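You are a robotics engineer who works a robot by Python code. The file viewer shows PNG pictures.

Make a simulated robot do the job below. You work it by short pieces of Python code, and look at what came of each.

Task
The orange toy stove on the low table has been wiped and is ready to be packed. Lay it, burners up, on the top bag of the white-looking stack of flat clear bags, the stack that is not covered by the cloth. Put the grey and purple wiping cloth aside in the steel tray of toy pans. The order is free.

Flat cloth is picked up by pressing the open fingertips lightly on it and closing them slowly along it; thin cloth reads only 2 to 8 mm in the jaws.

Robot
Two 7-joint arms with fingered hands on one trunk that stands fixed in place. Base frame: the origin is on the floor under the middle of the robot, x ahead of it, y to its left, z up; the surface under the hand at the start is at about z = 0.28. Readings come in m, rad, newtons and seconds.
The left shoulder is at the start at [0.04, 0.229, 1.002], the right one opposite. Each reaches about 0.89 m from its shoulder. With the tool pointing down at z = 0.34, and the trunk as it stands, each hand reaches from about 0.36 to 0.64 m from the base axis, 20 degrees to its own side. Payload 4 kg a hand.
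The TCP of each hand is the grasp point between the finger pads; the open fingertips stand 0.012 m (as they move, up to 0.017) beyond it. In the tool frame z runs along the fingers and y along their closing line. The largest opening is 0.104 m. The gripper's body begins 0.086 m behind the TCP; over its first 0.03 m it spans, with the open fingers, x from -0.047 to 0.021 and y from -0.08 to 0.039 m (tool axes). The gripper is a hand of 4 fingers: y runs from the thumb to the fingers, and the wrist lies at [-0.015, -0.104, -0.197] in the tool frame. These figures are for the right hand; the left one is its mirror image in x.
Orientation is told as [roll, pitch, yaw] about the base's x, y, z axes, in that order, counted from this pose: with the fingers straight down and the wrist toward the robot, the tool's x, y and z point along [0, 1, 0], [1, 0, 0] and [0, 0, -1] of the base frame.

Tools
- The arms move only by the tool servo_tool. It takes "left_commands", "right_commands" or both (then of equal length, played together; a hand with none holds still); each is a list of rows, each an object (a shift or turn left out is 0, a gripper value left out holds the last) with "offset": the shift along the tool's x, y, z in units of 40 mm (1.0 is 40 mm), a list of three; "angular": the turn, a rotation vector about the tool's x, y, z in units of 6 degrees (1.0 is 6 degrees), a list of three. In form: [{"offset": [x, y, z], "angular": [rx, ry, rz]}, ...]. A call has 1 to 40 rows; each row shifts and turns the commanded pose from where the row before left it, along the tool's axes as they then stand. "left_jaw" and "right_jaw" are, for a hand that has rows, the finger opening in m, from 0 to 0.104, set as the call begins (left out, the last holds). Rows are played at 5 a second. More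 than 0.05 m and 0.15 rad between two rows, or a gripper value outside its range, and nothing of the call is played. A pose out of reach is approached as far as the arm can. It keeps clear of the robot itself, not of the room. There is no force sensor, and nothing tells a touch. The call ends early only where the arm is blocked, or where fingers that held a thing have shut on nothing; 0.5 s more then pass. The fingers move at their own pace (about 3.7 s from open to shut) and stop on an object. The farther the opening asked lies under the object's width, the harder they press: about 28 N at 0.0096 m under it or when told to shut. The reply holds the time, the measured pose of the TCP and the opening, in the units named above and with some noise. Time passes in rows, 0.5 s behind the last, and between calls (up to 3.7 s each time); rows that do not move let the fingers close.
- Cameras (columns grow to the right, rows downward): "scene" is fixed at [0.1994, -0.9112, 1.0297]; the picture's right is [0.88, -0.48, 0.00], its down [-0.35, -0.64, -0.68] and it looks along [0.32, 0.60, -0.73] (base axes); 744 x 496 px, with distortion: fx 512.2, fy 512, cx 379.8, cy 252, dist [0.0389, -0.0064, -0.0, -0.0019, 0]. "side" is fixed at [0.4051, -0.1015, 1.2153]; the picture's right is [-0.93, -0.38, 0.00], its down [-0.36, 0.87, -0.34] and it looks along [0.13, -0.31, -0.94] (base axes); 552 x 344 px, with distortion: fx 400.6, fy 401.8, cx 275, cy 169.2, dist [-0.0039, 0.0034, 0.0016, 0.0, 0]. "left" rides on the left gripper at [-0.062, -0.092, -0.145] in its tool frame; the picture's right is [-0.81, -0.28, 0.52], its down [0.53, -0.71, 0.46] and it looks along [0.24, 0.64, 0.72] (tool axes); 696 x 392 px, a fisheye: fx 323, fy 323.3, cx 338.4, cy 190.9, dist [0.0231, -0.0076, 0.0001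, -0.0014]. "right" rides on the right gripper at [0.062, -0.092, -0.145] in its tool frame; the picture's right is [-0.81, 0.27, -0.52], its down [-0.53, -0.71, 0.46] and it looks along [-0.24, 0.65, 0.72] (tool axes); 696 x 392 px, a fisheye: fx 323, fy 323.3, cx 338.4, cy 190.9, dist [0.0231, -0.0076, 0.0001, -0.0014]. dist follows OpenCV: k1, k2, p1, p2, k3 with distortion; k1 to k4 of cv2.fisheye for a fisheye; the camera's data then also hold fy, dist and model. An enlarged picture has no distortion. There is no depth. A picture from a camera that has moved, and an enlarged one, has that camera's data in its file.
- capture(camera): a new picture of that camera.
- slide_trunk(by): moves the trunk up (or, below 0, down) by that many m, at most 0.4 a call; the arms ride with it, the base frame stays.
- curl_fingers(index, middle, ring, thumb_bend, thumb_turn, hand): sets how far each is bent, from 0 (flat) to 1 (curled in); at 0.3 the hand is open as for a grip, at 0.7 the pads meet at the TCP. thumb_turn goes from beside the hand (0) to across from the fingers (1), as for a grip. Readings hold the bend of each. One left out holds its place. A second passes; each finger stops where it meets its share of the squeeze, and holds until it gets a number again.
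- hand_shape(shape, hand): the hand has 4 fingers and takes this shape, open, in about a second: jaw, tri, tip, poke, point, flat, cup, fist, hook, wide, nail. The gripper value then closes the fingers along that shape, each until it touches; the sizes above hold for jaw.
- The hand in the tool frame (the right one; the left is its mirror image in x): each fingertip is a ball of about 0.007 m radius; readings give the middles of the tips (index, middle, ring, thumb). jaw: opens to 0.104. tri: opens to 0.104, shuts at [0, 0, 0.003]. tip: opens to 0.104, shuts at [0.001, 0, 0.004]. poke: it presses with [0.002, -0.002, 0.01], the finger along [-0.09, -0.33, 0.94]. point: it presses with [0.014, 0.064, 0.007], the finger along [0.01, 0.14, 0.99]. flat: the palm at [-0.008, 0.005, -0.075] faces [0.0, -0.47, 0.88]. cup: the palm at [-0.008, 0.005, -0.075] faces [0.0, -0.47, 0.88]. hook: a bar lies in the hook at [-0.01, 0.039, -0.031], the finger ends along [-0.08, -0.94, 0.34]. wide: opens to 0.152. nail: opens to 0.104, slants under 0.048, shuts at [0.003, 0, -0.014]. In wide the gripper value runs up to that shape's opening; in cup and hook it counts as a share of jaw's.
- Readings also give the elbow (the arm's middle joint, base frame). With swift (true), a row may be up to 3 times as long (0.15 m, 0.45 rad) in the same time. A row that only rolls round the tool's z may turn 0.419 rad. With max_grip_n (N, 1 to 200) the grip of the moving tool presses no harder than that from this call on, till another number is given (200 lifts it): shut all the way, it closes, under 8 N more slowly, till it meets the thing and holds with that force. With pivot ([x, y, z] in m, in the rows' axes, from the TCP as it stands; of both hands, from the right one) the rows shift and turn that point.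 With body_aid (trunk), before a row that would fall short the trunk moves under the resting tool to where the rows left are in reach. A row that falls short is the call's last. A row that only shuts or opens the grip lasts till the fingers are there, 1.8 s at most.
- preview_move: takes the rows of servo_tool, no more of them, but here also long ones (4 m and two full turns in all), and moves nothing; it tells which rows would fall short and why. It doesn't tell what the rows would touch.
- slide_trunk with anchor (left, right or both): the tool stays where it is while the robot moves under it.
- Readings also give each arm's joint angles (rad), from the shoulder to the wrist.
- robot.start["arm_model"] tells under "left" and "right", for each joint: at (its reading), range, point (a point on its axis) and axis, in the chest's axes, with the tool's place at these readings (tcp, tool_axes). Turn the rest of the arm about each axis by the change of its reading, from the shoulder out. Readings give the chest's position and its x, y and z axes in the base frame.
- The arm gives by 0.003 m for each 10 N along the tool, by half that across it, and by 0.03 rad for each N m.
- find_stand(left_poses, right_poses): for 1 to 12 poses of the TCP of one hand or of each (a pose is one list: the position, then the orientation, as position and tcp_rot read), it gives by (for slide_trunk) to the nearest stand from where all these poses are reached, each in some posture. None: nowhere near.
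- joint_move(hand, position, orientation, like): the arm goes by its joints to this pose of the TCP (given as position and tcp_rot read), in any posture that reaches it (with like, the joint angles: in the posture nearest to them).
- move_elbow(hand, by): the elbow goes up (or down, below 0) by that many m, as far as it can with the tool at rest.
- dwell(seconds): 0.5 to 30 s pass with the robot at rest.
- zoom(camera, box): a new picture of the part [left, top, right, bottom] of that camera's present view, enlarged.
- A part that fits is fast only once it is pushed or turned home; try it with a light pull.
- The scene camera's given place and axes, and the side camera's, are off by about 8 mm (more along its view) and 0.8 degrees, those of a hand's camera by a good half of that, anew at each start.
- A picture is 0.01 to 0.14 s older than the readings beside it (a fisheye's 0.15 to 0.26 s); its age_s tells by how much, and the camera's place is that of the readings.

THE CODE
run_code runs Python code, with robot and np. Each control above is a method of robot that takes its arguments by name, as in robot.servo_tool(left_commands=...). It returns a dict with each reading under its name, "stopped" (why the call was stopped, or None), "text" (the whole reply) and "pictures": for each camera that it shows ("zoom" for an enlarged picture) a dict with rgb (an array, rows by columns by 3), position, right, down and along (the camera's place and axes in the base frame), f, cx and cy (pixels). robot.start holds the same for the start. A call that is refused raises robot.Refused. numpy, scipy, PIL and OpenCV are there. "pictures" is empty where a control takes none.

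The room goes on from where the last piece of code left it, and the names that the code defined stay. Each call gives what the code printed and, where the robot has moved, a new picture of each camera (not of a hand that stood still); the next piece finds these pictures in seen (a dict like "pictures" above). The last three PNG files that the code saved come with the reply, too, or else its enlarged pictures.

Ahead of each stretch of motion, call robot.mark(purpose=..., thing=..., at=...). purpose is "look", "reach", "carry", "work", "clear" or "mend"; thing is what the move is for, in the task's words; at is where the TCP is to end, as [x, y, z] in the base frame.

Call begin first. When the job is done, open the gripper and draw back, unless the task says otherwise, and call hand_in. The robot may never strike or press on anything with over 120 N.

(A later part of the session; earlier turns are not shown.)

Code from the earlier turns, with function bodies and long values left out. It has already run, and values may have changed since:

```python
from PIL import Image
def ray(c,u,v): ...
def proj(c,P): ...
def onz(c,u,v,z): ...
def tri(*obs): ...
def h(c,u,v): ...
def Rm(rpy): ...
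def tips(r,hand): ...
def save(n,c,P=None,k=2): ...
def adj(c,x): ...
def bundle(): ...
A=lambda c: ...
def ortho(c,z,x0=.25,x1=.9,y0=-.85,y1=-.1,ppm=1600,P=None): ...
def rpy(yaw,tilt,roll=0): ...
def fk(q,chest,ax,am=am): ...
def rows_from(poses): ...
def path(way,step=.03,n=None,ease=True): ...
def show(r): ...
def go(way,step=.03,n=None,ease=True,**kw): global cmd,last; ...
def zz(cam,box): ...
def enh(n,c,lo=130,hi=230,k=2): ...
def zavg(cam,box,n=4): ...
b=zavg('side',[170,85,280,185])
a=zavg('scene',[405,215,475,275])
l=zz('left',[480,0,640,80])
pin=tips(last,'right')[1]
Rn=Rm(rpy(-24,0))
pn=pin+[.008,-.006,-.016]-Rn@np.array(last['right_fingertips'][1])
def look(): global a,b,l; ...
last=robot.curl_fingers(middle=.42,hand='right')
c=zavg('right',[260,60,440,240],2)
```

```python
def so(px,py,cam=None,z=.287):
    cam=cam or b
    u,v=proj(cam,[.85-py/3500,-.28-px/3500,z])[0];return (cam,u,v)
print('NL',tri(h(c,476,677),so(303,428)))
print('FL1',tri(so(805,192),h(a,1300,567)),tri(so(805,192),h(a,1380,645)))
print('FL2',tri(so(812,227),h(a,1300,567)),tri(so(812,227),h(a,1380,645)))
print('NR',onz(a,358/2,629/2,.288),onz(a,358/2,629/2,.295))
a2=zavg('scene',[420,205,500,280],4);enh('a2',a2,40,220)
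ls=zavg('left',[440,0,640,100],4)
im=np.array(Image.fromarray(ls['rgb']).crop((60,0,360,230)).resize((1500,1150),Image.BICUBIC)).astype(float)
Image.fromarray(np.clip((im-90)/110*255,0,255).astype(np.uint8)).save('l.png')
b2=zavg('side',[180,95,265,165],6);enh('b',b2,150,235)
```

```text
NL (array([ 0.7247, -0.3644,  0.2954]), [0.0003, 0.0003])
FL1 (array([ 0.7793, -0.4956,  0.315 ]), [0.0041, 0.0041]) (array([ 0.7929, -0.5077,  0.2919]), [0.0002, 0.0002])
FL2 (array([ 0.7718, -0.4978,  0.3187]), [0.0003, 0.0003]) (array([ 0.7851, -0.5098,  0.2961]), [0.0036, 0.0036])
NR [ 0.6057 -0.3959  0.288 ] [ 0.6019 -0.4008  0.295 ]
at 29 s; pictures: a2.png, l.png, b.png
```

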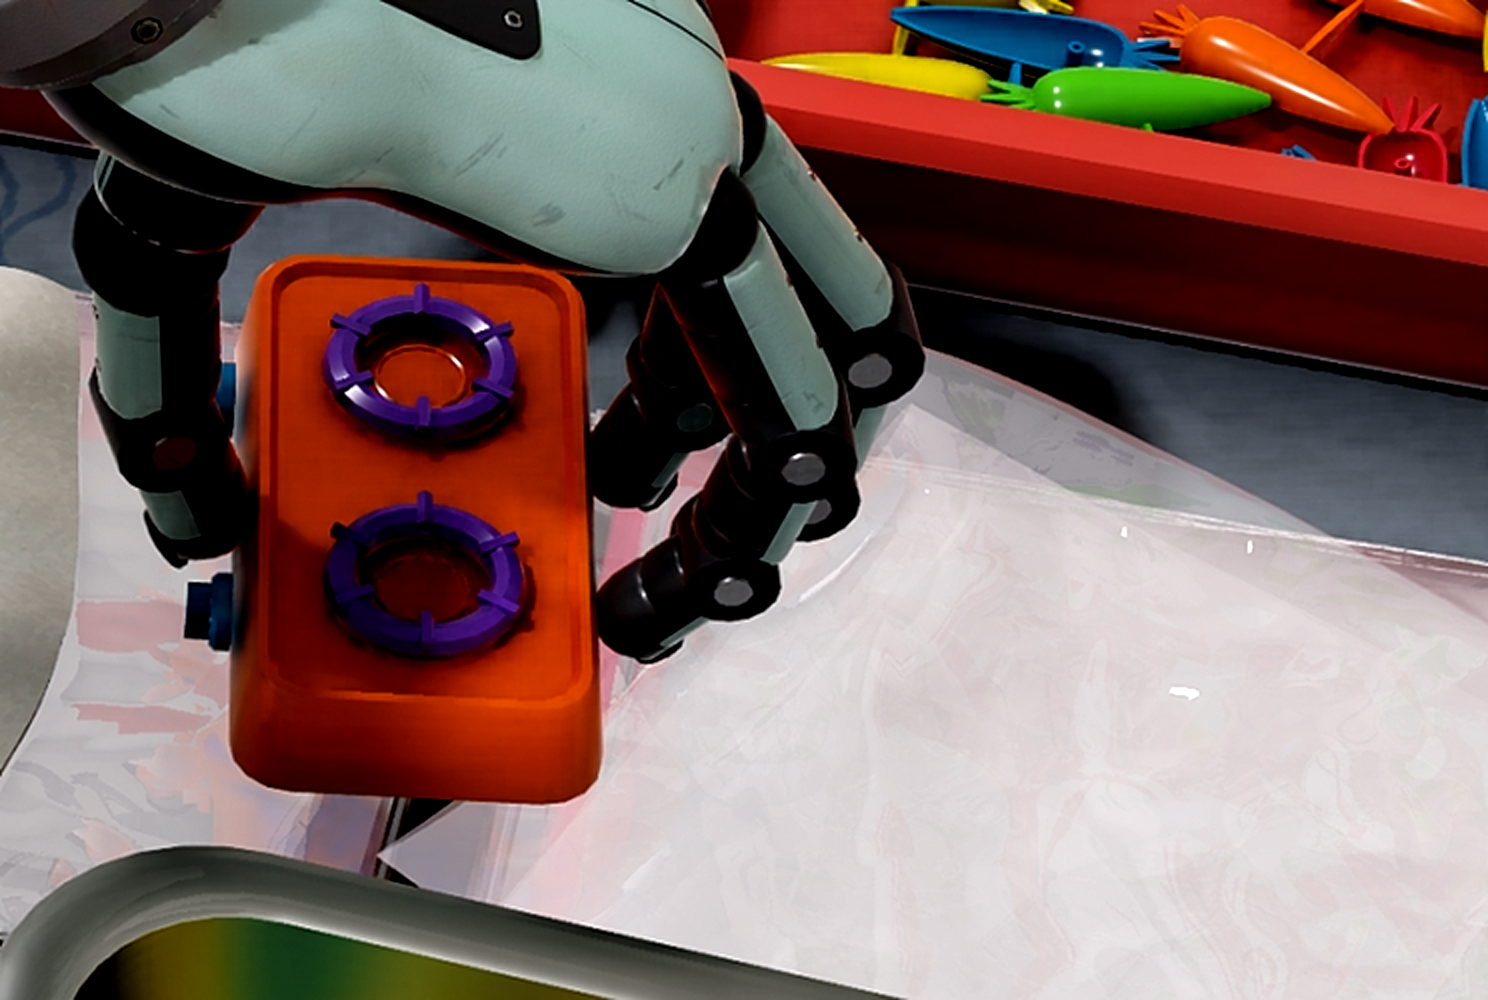

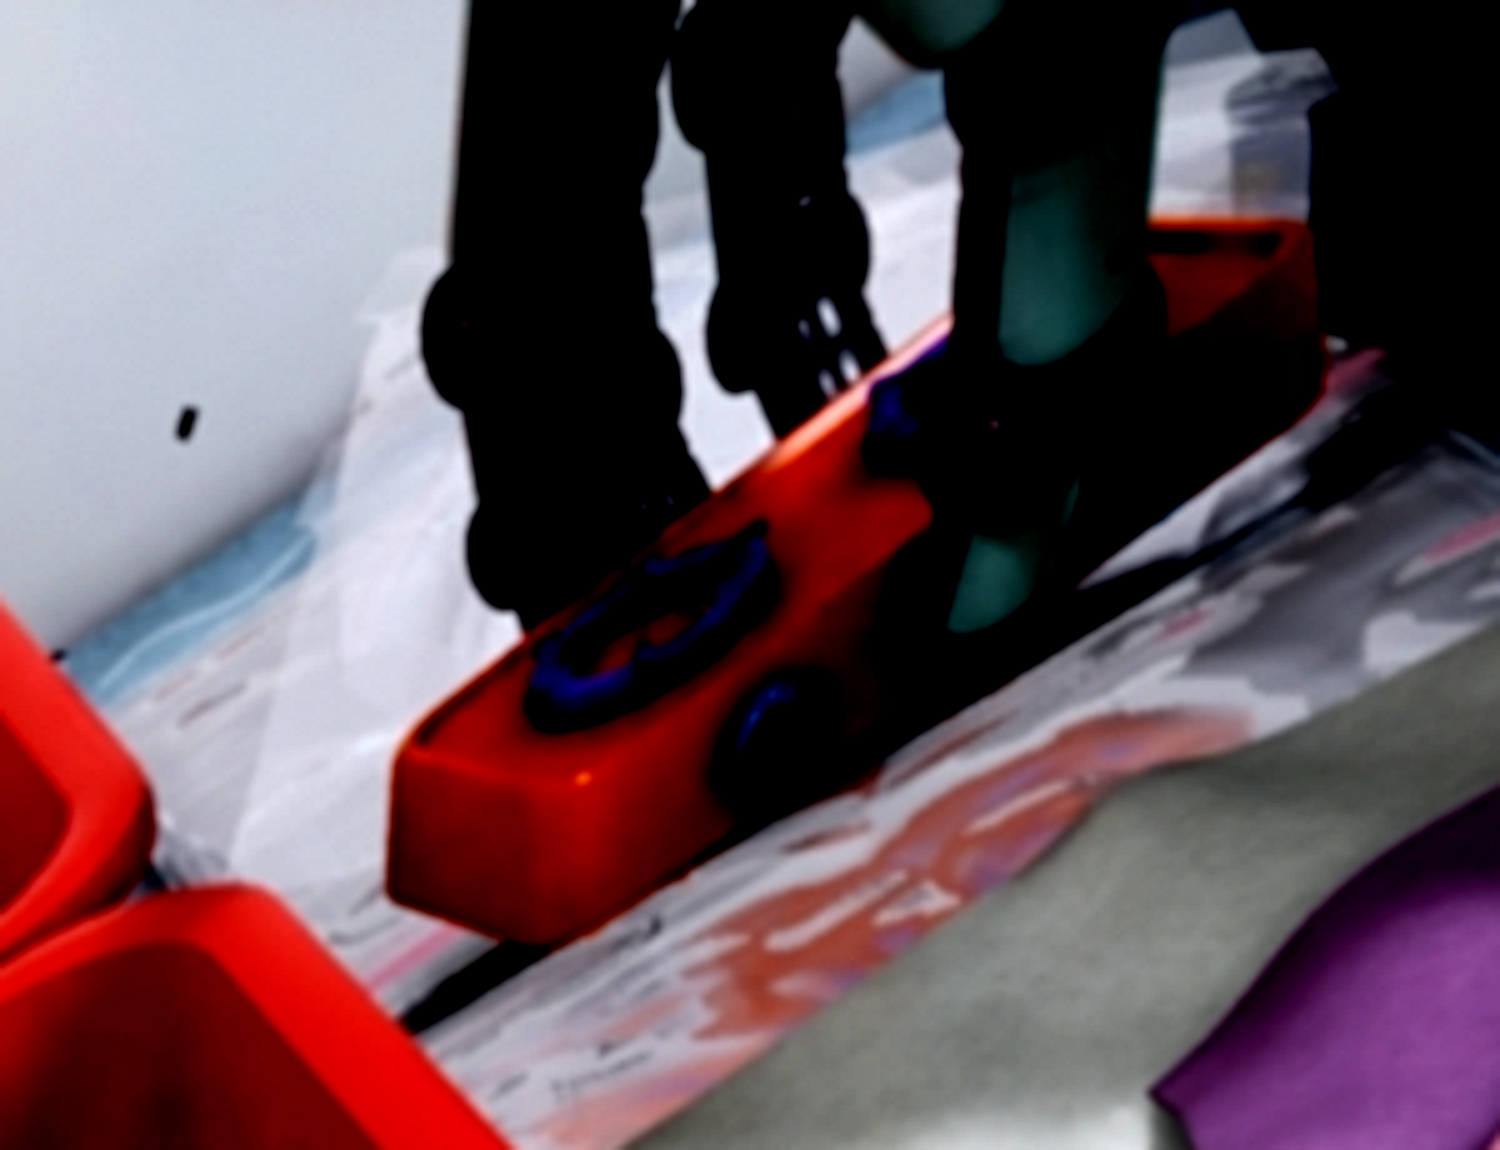

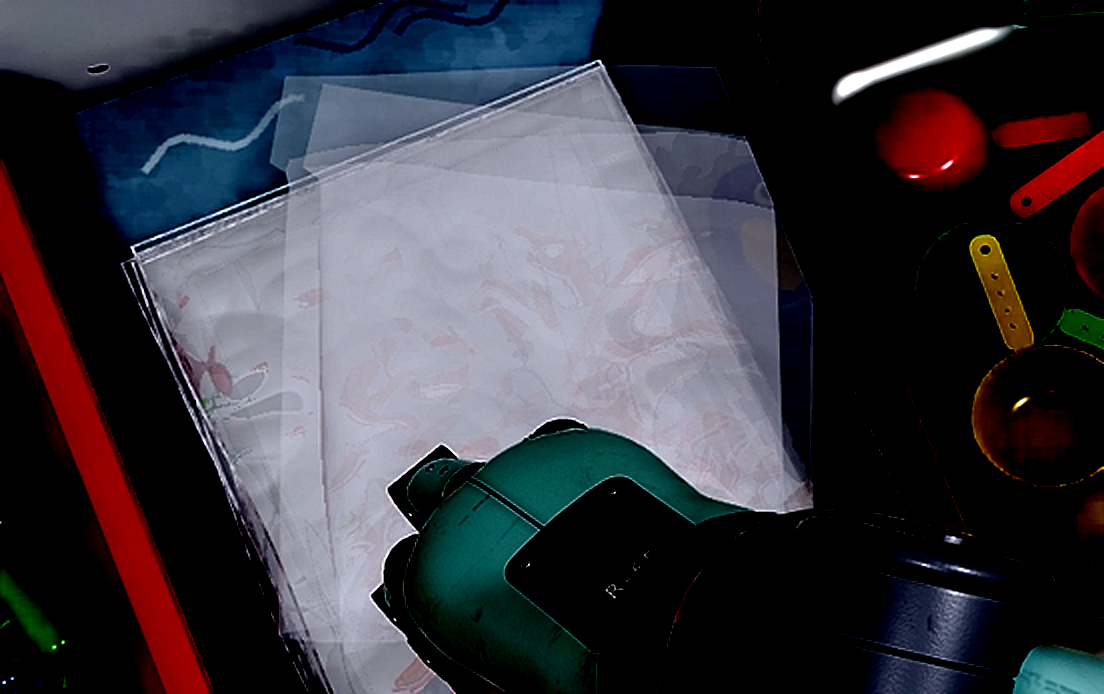

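```python
cmd=(np.array(last['right_position']),Rm(last['right_tcp_rot']))
robot.mark(purpose='carry',thing='orange toy stove',at=[.633,-.356,.36])
r=go([(np.array([.633,-.356,.36]),cmd[1])],n=5)
last=robot.curl_fingers(middle=.6,hand='right');show(last)
look()
```

```text
stopped None
t 30.3
right_position [0.6318, -0.3558, 0.3594]
right_tcp_rot [-0.004, 0.001, -0.425]
right_width 0.0501
right_bend [0.5, 0.42, 0.54, 0.51, 1.0]
right_fingertips [[0.0057, 0.0331, 0.0044], [-0.0112, 0.0436, 0.0041], [-0.0279, 0.0271, 0.0004], [0.0011, -0.0323, 0.003]]
right_joint angles [0.483, 0.447, -0.302, 1.386, 0.154, -1.21, 0.651]
right_elbow [0.2143, -0.3714, 0.5315]
left_position [0.4795, 0.1709, 0.4001]
chest position [0.0107, -0.0003, 0.7982]
trunk travel left (down, up) [-0.002, 0.505]
tips [[ 0.6643 -0.3643  0.3549]
 [ 0.6669 -0.384   0.3553]
 [ 0.645  -0.3924  0.3591]
 [ 0.6028 -0.3415  0.3564]]
stopped None
t 31.3
right_position [0.6319, -0.3556, 0.3592]
right_tcp_rot [-0.002, 0.001, -0.425]
right_width 0.0502
right_bend [0.5, 0.5, 0.54, 0.52, 1.0]
right_fingertips [[0.0057, 0.0331, 0.0044], [-0.0121, 0.0322, 0.0048], [-0.0279, 0.0271, 0.0004], [0.0011, -0.0323, 0.003]]
right_joint angles [0.483, 0.447, -0.302, 1.386, 0.154, -1.21, 0.651]
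right_elbow [0.2111, -0.369, 0.5356]
left_position [0.4794, 0.1709, 0.4001]
chest position [0.0107, -0.0003, 0.7982]
trunk travel left (down, up) [-0.002, 0.505]
tips [[ 0.6644 -0.3641  0.3548]
 [ 0.6562 -0.3799  0.3544]
 [ 0.6451 -0.3922  0.3588]
 [ 0.6029 -0.3413  0.3562]]
at 31 s; pictures: scene, right, side, a.png, b.png, l.png
```

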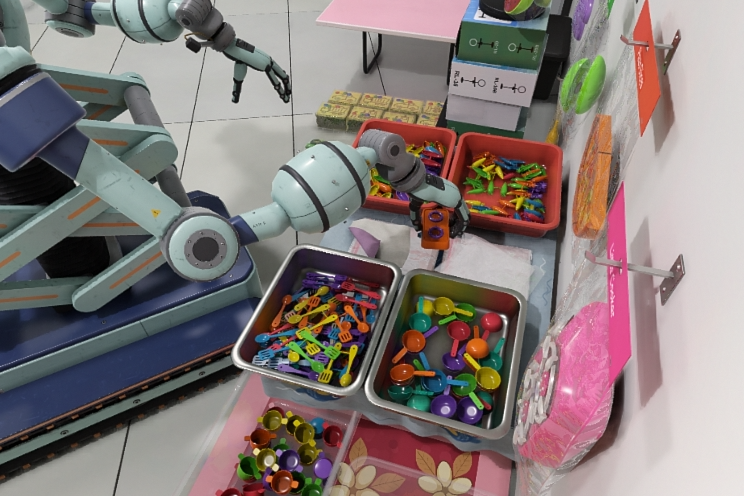

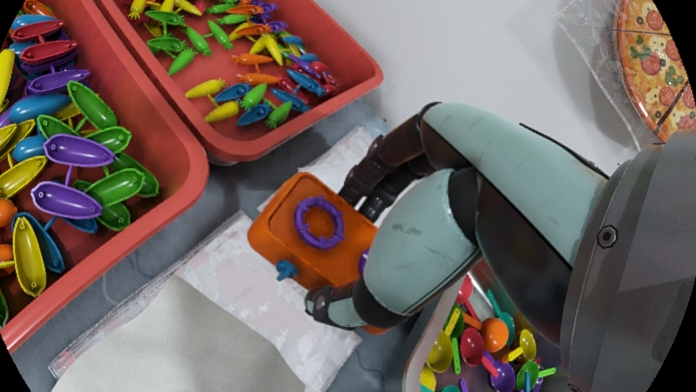

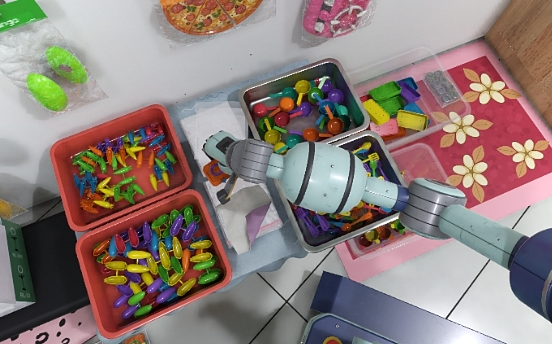

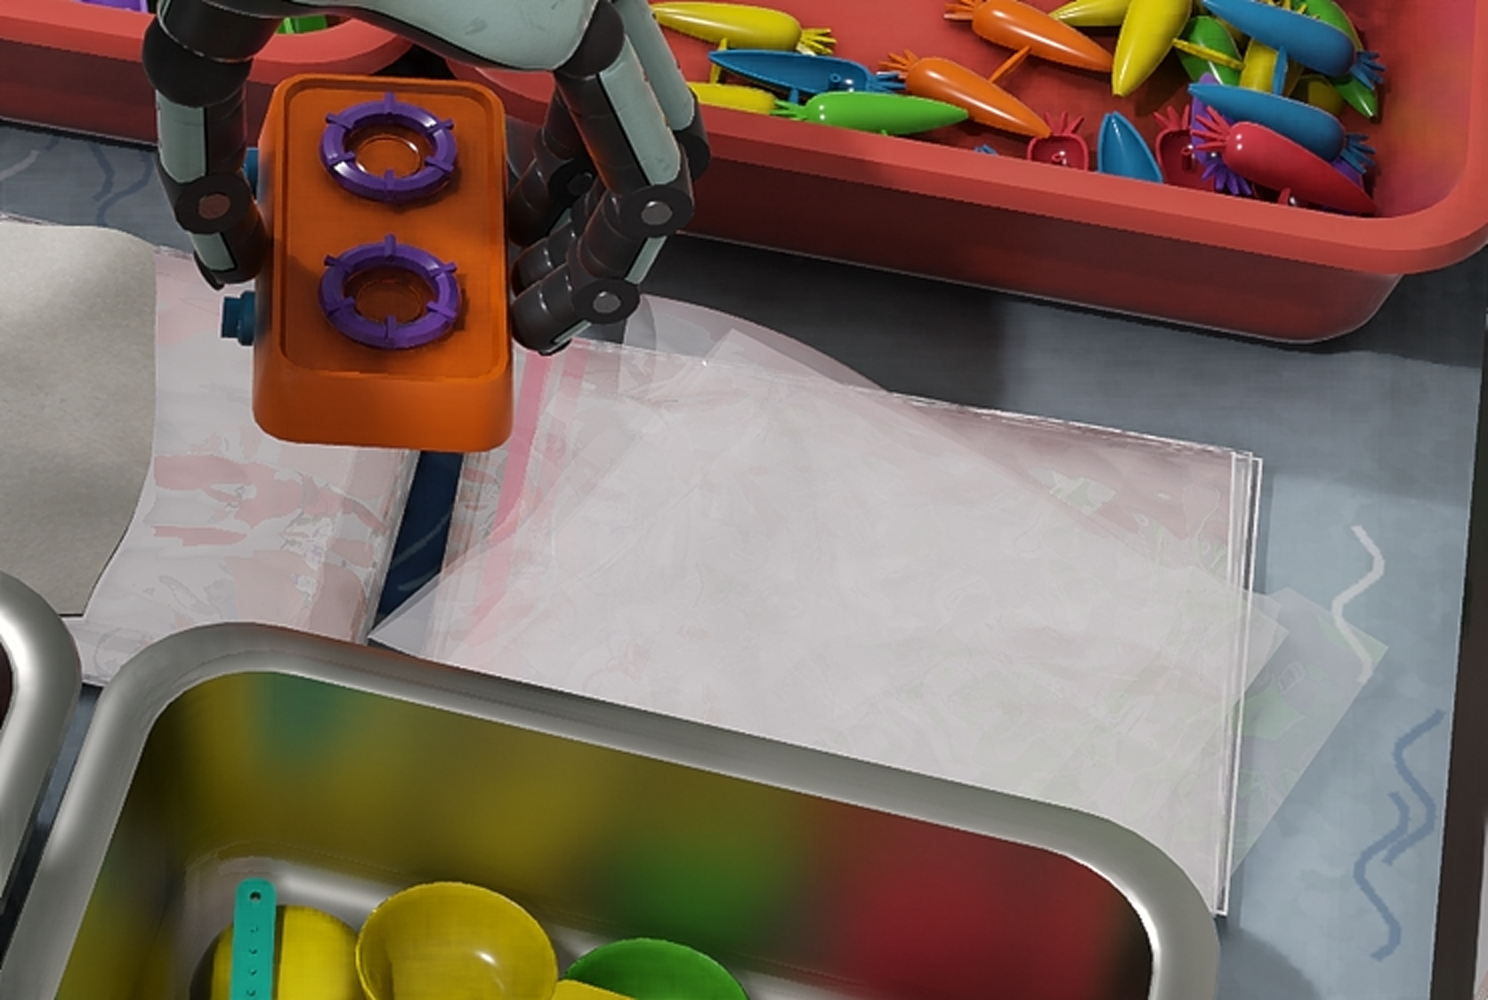

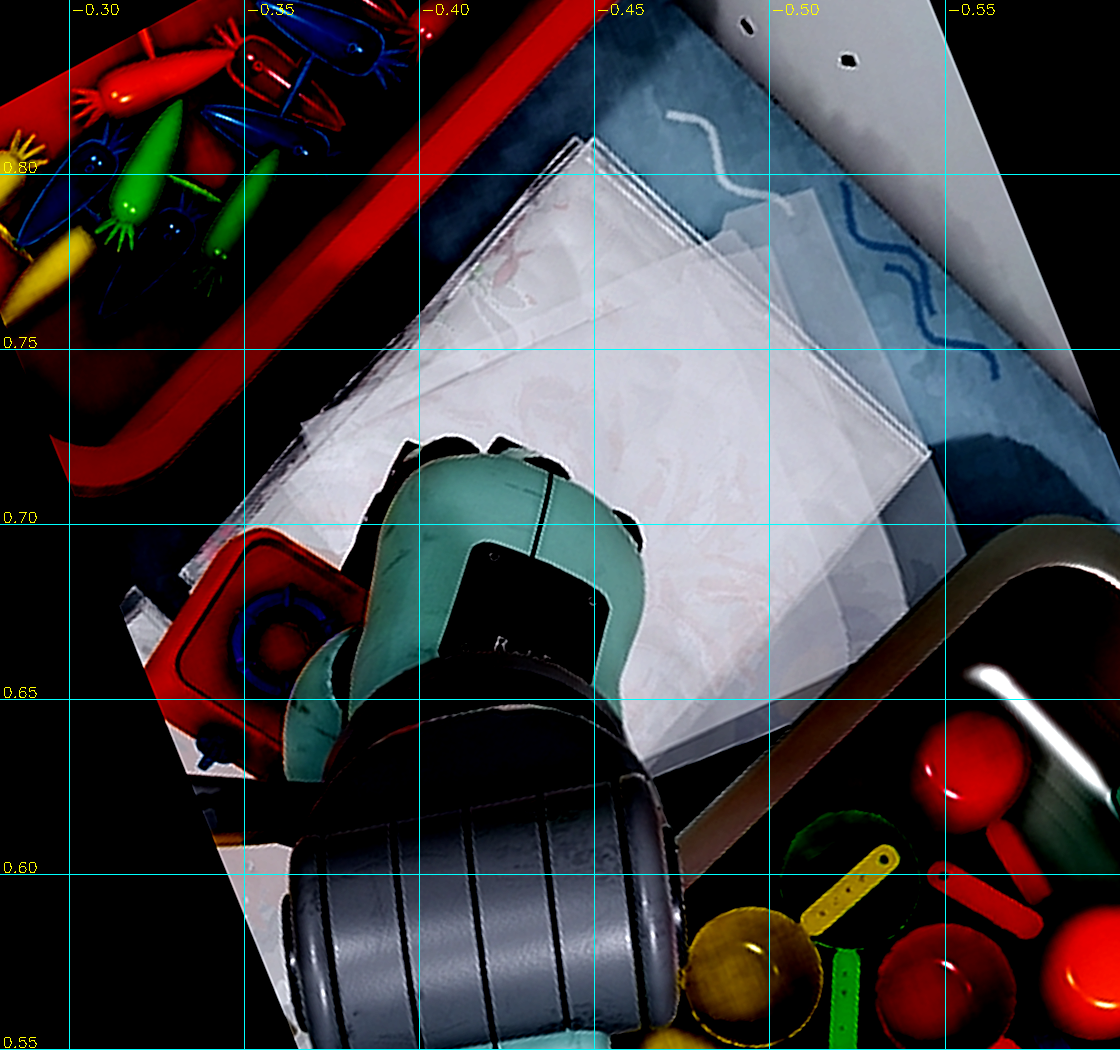

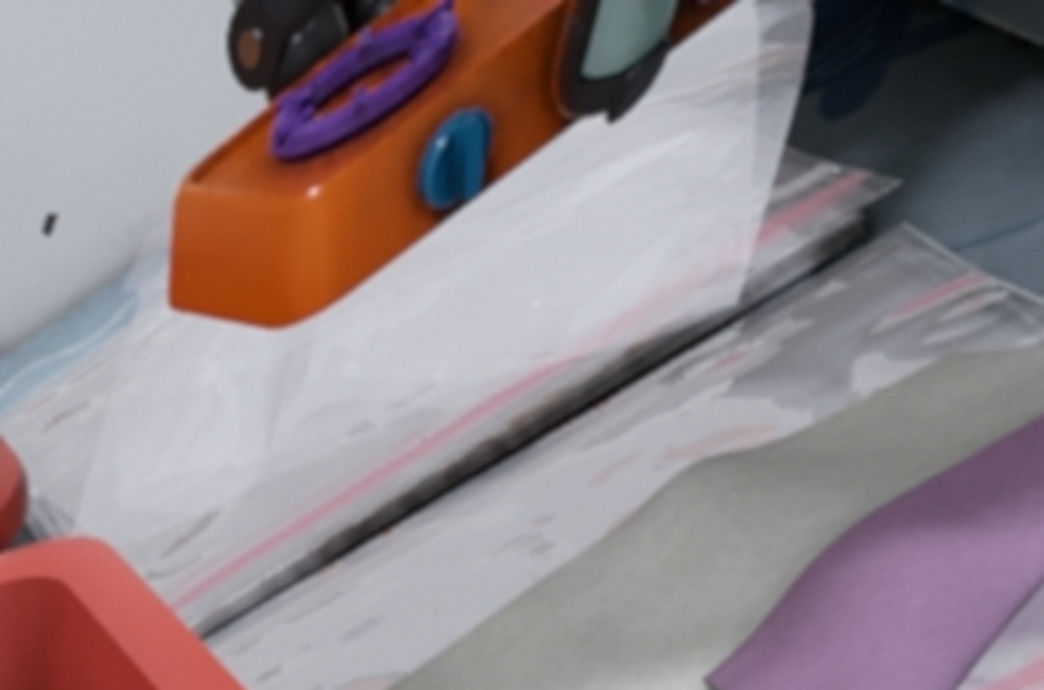

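```python
a2=zavg('scene',[425,215,545,300],6);enh('a2',a2,120,200)
c=zavg('right',[230,90,430,290],3);enh('c',c,40,230)
ls=zavg('left',[440,0,640,100],4)
im=np.array(Image.fromarray(ls['rgb']).crop((60,0,360,230)).resize((1500,1150),Image.BICUBIC)).astype(float)
Image.fromarray(np.clip((im-20)/180*255,0,255).astype(np.uint8)).save('l.png')
print('FL top',tri(so(770,245),h(a,1288,630)),'FL low',tri(so(812,188),h(a,1388,648)))
```

```text
FL top (array([ 0.7766, -0.4965,  0.2947]), [0.0004, 0.0004]) FL low (array([ 0.7937, -0.5094,  0.2923]), [0.0004, 0.0004])
at 31 s; pictures: a2.png, c.png, l.png
```

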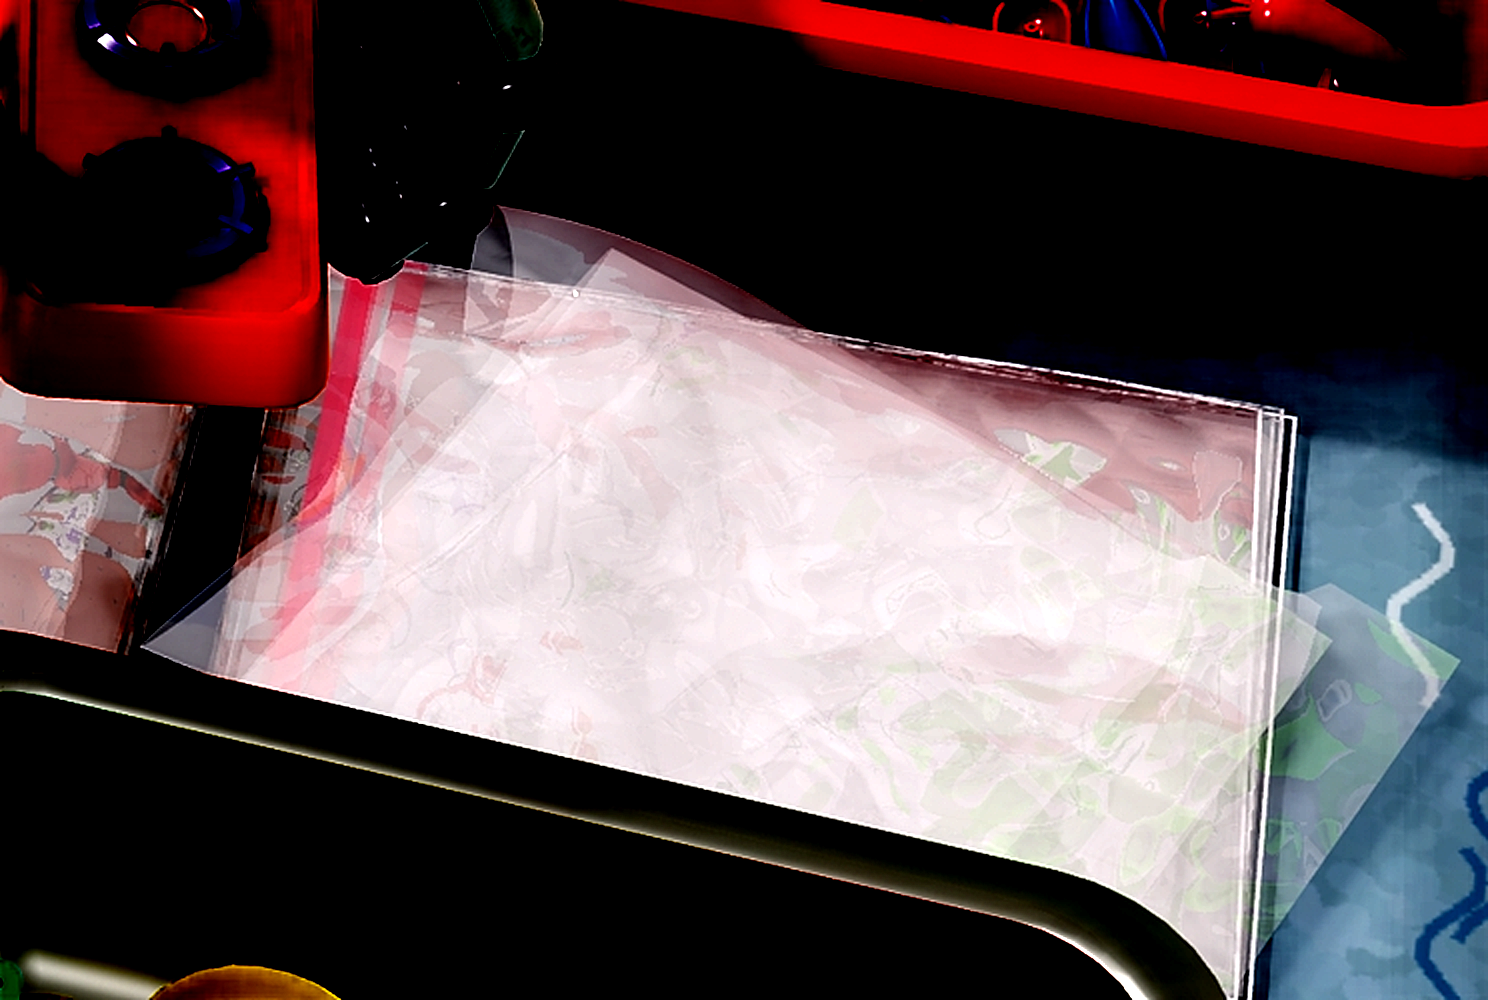

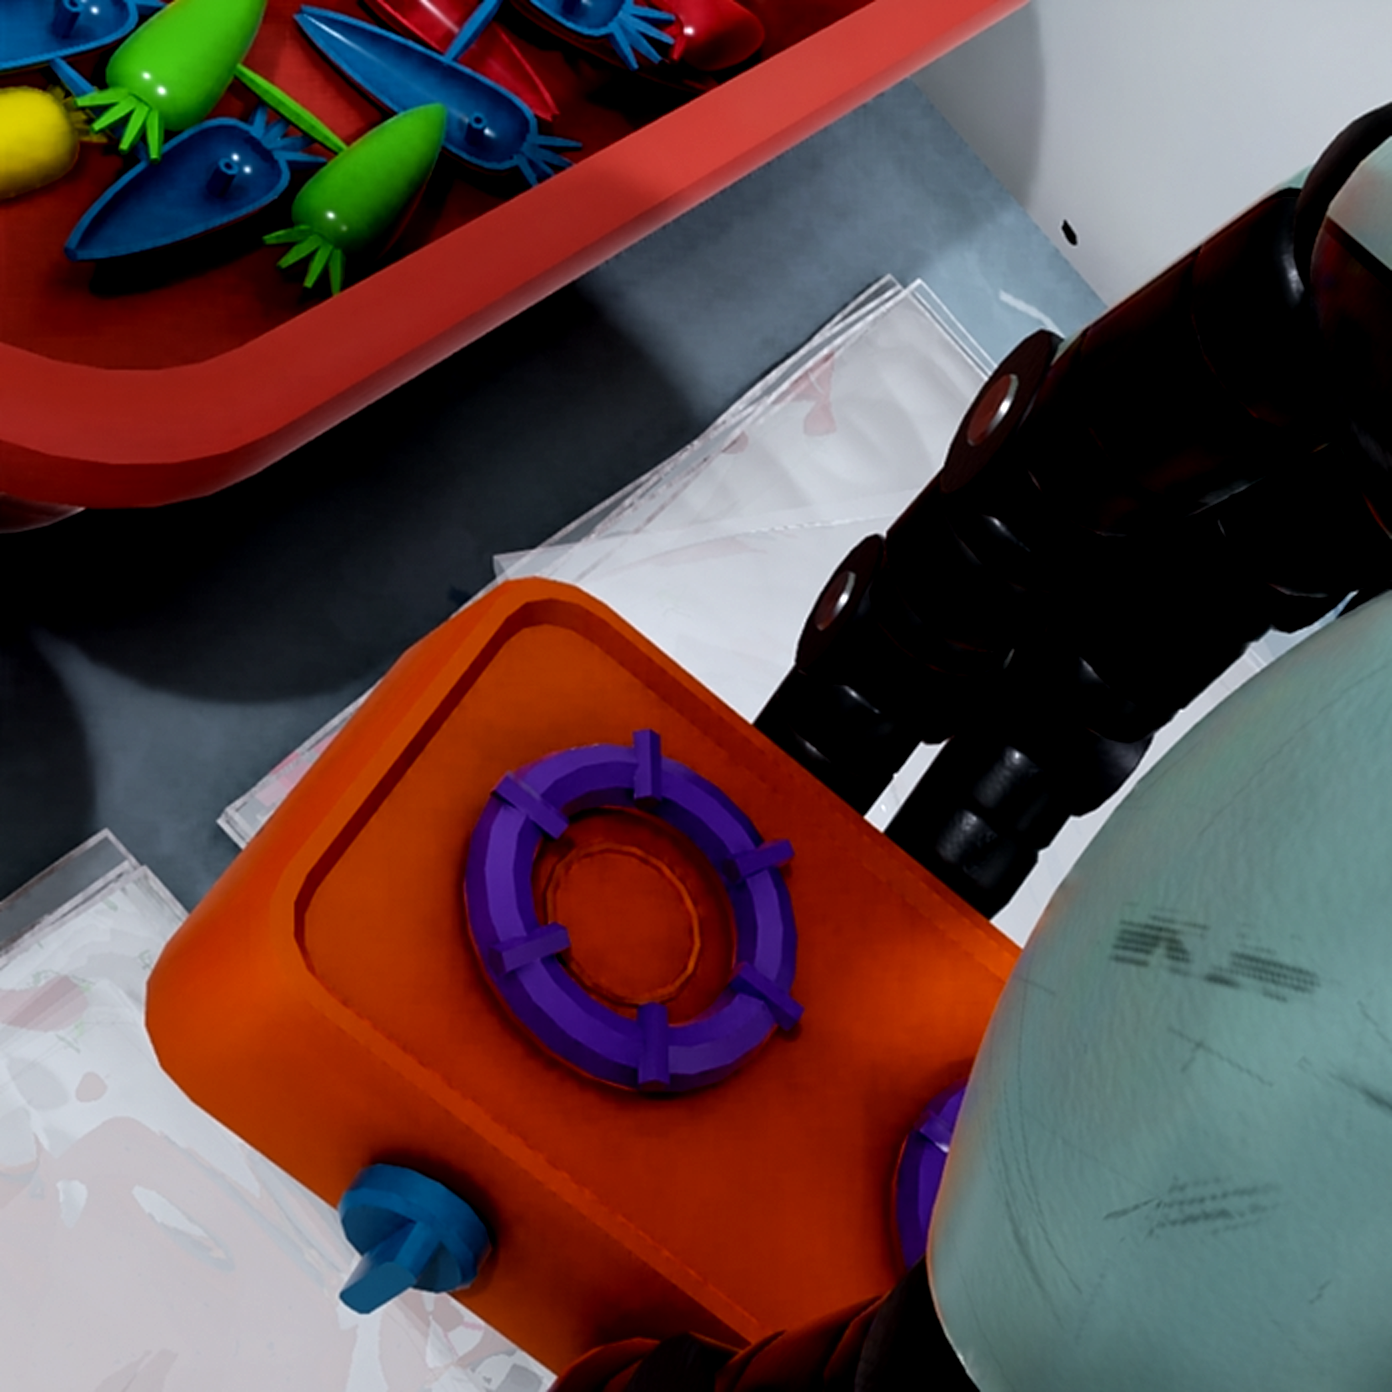

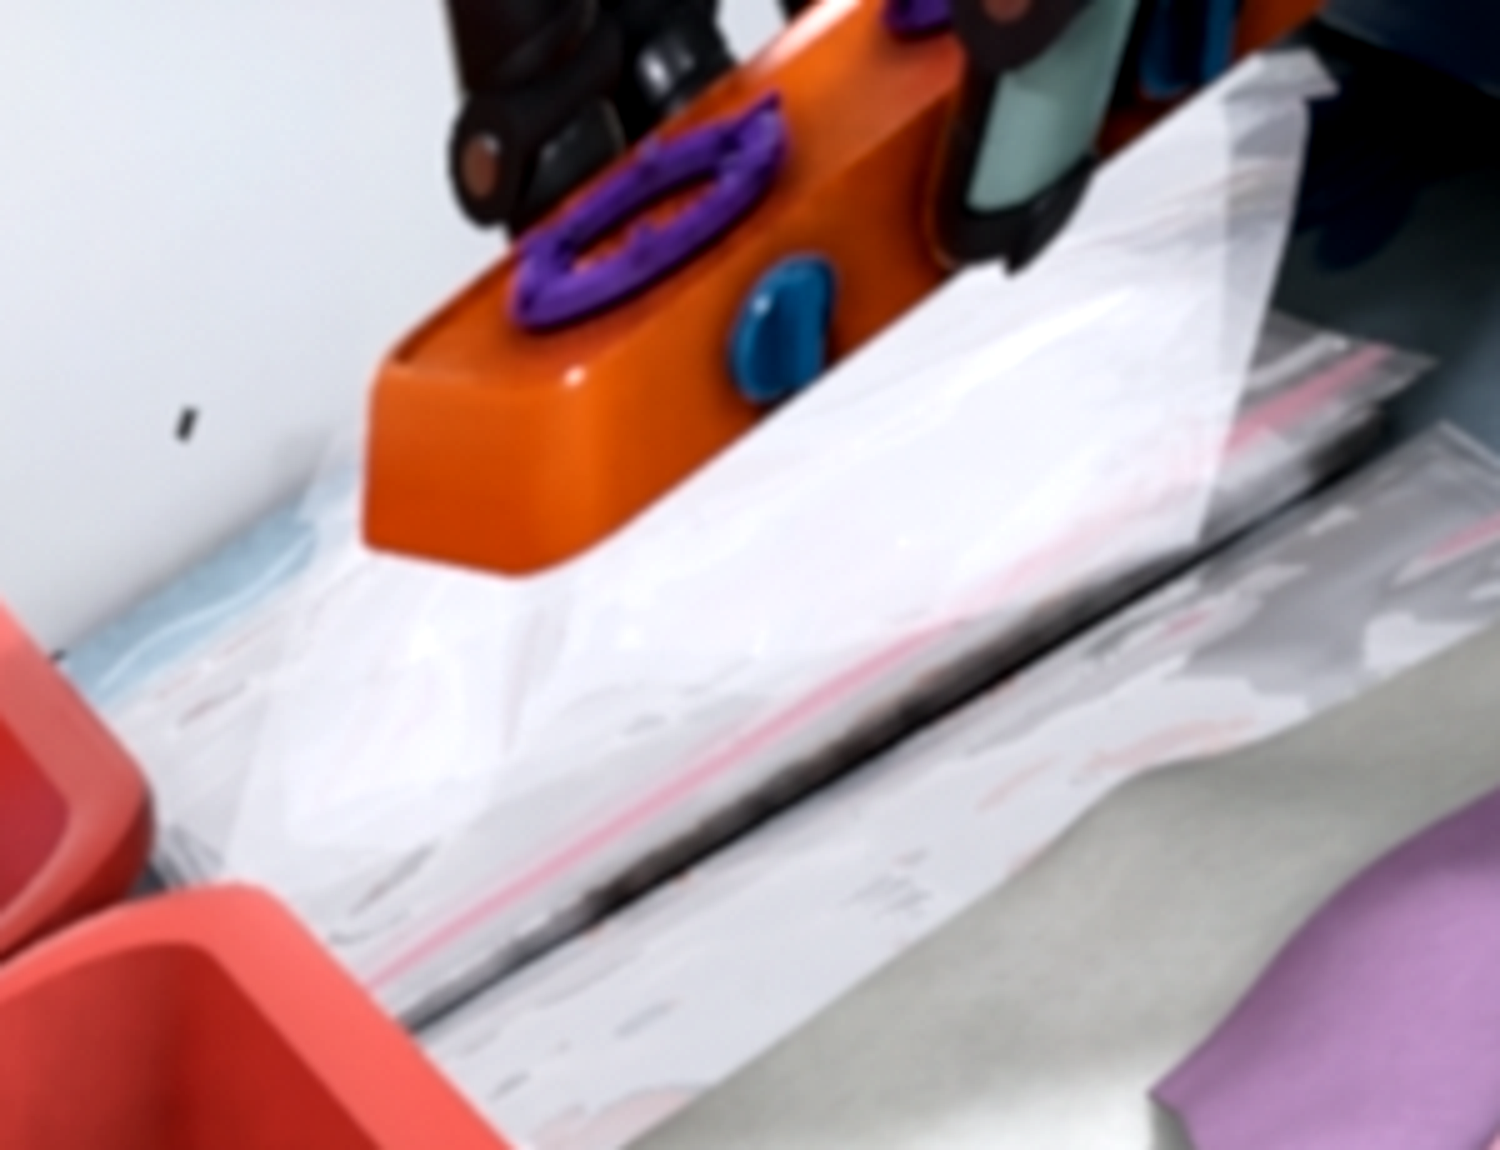

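```python
def lp(x,y): return (ls,60+(x-2)/5,(y-2)/5)
print('apex',tri(h(a2,499,207),lp(290,835)),'NR',tri(h(a2,143,647),lp(1200,540)),'NLlow',tri(h(a2,612,249),lp(228,868),h(c,495,555)))
print(tri(h(a2,467,330),lp(490,820)),onz(*lp(490,820),.294),onz(*lp(530,600),.294))
b2=zavg('side',[180,95,265,165],8)
def loc(im):
    g=im.astype(float).min(2);lo,hi=np.percentile(g[g>120],[8,99.5]) if (g>120).any() else (0,255)
    return np.clip((g-lo)/(hi-lo)*255,0,255).astype(np.uint8)
def og(c,z,*k):
    d=dict(c);g=c['rgb'].astype(float).mean(2);o=ortho(c,z,*k);m=o.astype(float).mean(2);m=m[(o.min(2)>110)]
    lo,hi=np.percentile(m,[12,99.7]);d['rgb']=np.repeat(np.clip((g-lo)/(hi-lo)*255,0,255).astype(np.uint8)[...,None],3,2)
    return ortho(d,z,*k)
k=(.58,.80,-.53,-.32,3300)
Image.fromarray(np.vstack([np.hstack([og(a2,.294,*k),og(ls,.294,*k)]),np.hstack([og(b2,.294,*k),og(c,.294,*k)])])).save('o.png')
```

```text
apex (array([ 0.7077, -0.355 ,  0.305 ]), [0.0005, 0.0005]) NR (array([ 0.6064, -0.4   ,  0.2899]), [0.0005, 0.0005]) NLlow (array([ 0.7258, -0.3647,  0.2962]), [0.0017, 0.0021, 0.002])
(array([ 0.689 , -0.3708,  0.2942]), [0.0027, 0.0027]) [ 0.6852 -0.3684  0.294 ] [ 0.7135 -0.4282  0.294 ]
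at 31 s; pictures: o.png
```

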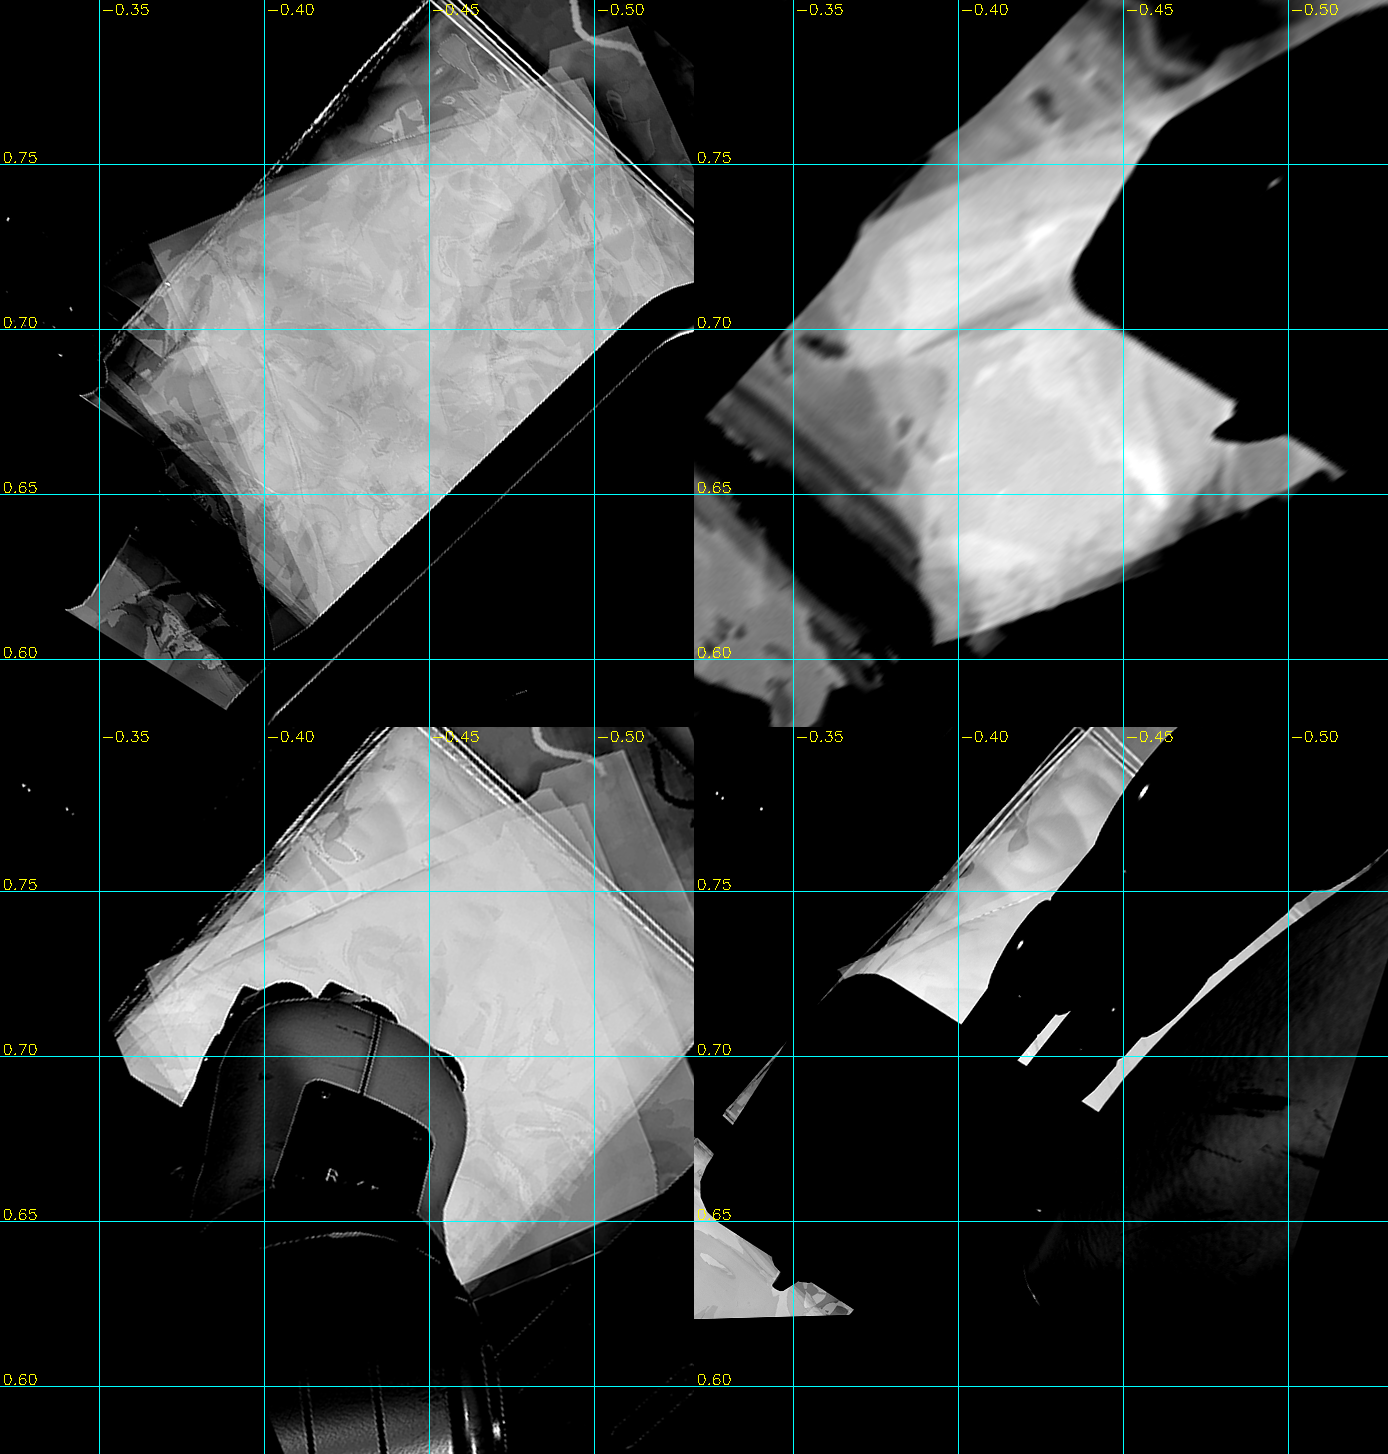

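```python
cmd=(np.array(last['right_position']),Rm(last['right_tcp_rot']))
Rp=Rm(rpy(-50,0))
way=[([.672,-.424,.352],Rm(rpy(-46,0))),([.681,-.440,.328],Rp),([.681,-.440,.3075],Rp)]
pv=robot.preview_move(right_commands=rows_from(path([cmd]+way+[([.686,-.434,.306],Rm(rpy(-28,0)))],n=24)));print(pv['text'])
if 'every row is in reach' in pv['text']:
    robot.mark(purpose='carry',thing='orange toy stove',at=[.681,-.440,.3075])
    r=go(way,n=16)
    look()
```

```text
every row is in reach
right fingertips at the last pose, as now bent (base frame): [[0.719, -0.444, 0.302], [0.71, -0.459, 0.301], [0.699, -0.472, 0.306], [0.66, -0.418, 0.303]]
stopped None
t 34.7
right_position [0.6819, -0.4403, 0.3076]
right_tcp_rot [0.0, -0.004, -0.868]
right_width 0.0499
right_bend [0.5, 0.51, 0.54, 0.52, 1.0]
right_fingertips [[0.0057, 0.0331, 0.0044], [-0.0121, 0.0322, 0.0048], [-0.0279, 0.0271, 0.0004], [0.0011, -0.0323, 0.003]]
right_joint angles [0.764, 0.325, -0.269, 0.702, -0.11, -1.002, 0.979]
right_elbow [0.2897, -0.3316, 0.5803]
left_position [0.4795, 0.1709, 0.4001]
chest position [0.0108, -0.0003, 0.7982]
trunk travel left (down, up) [-0.002, 0.505]
tips [[ 0.7077 -0.4619  0.3033]
 [ 0.6935 -0.4727  0.3029]
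 [ 0.6781 -0.479   0.3073]
 [ 0.6619 -0.415   0.3045]]
at 35 s; pictures: scene, right, side, a.png, b.png, l.png
```

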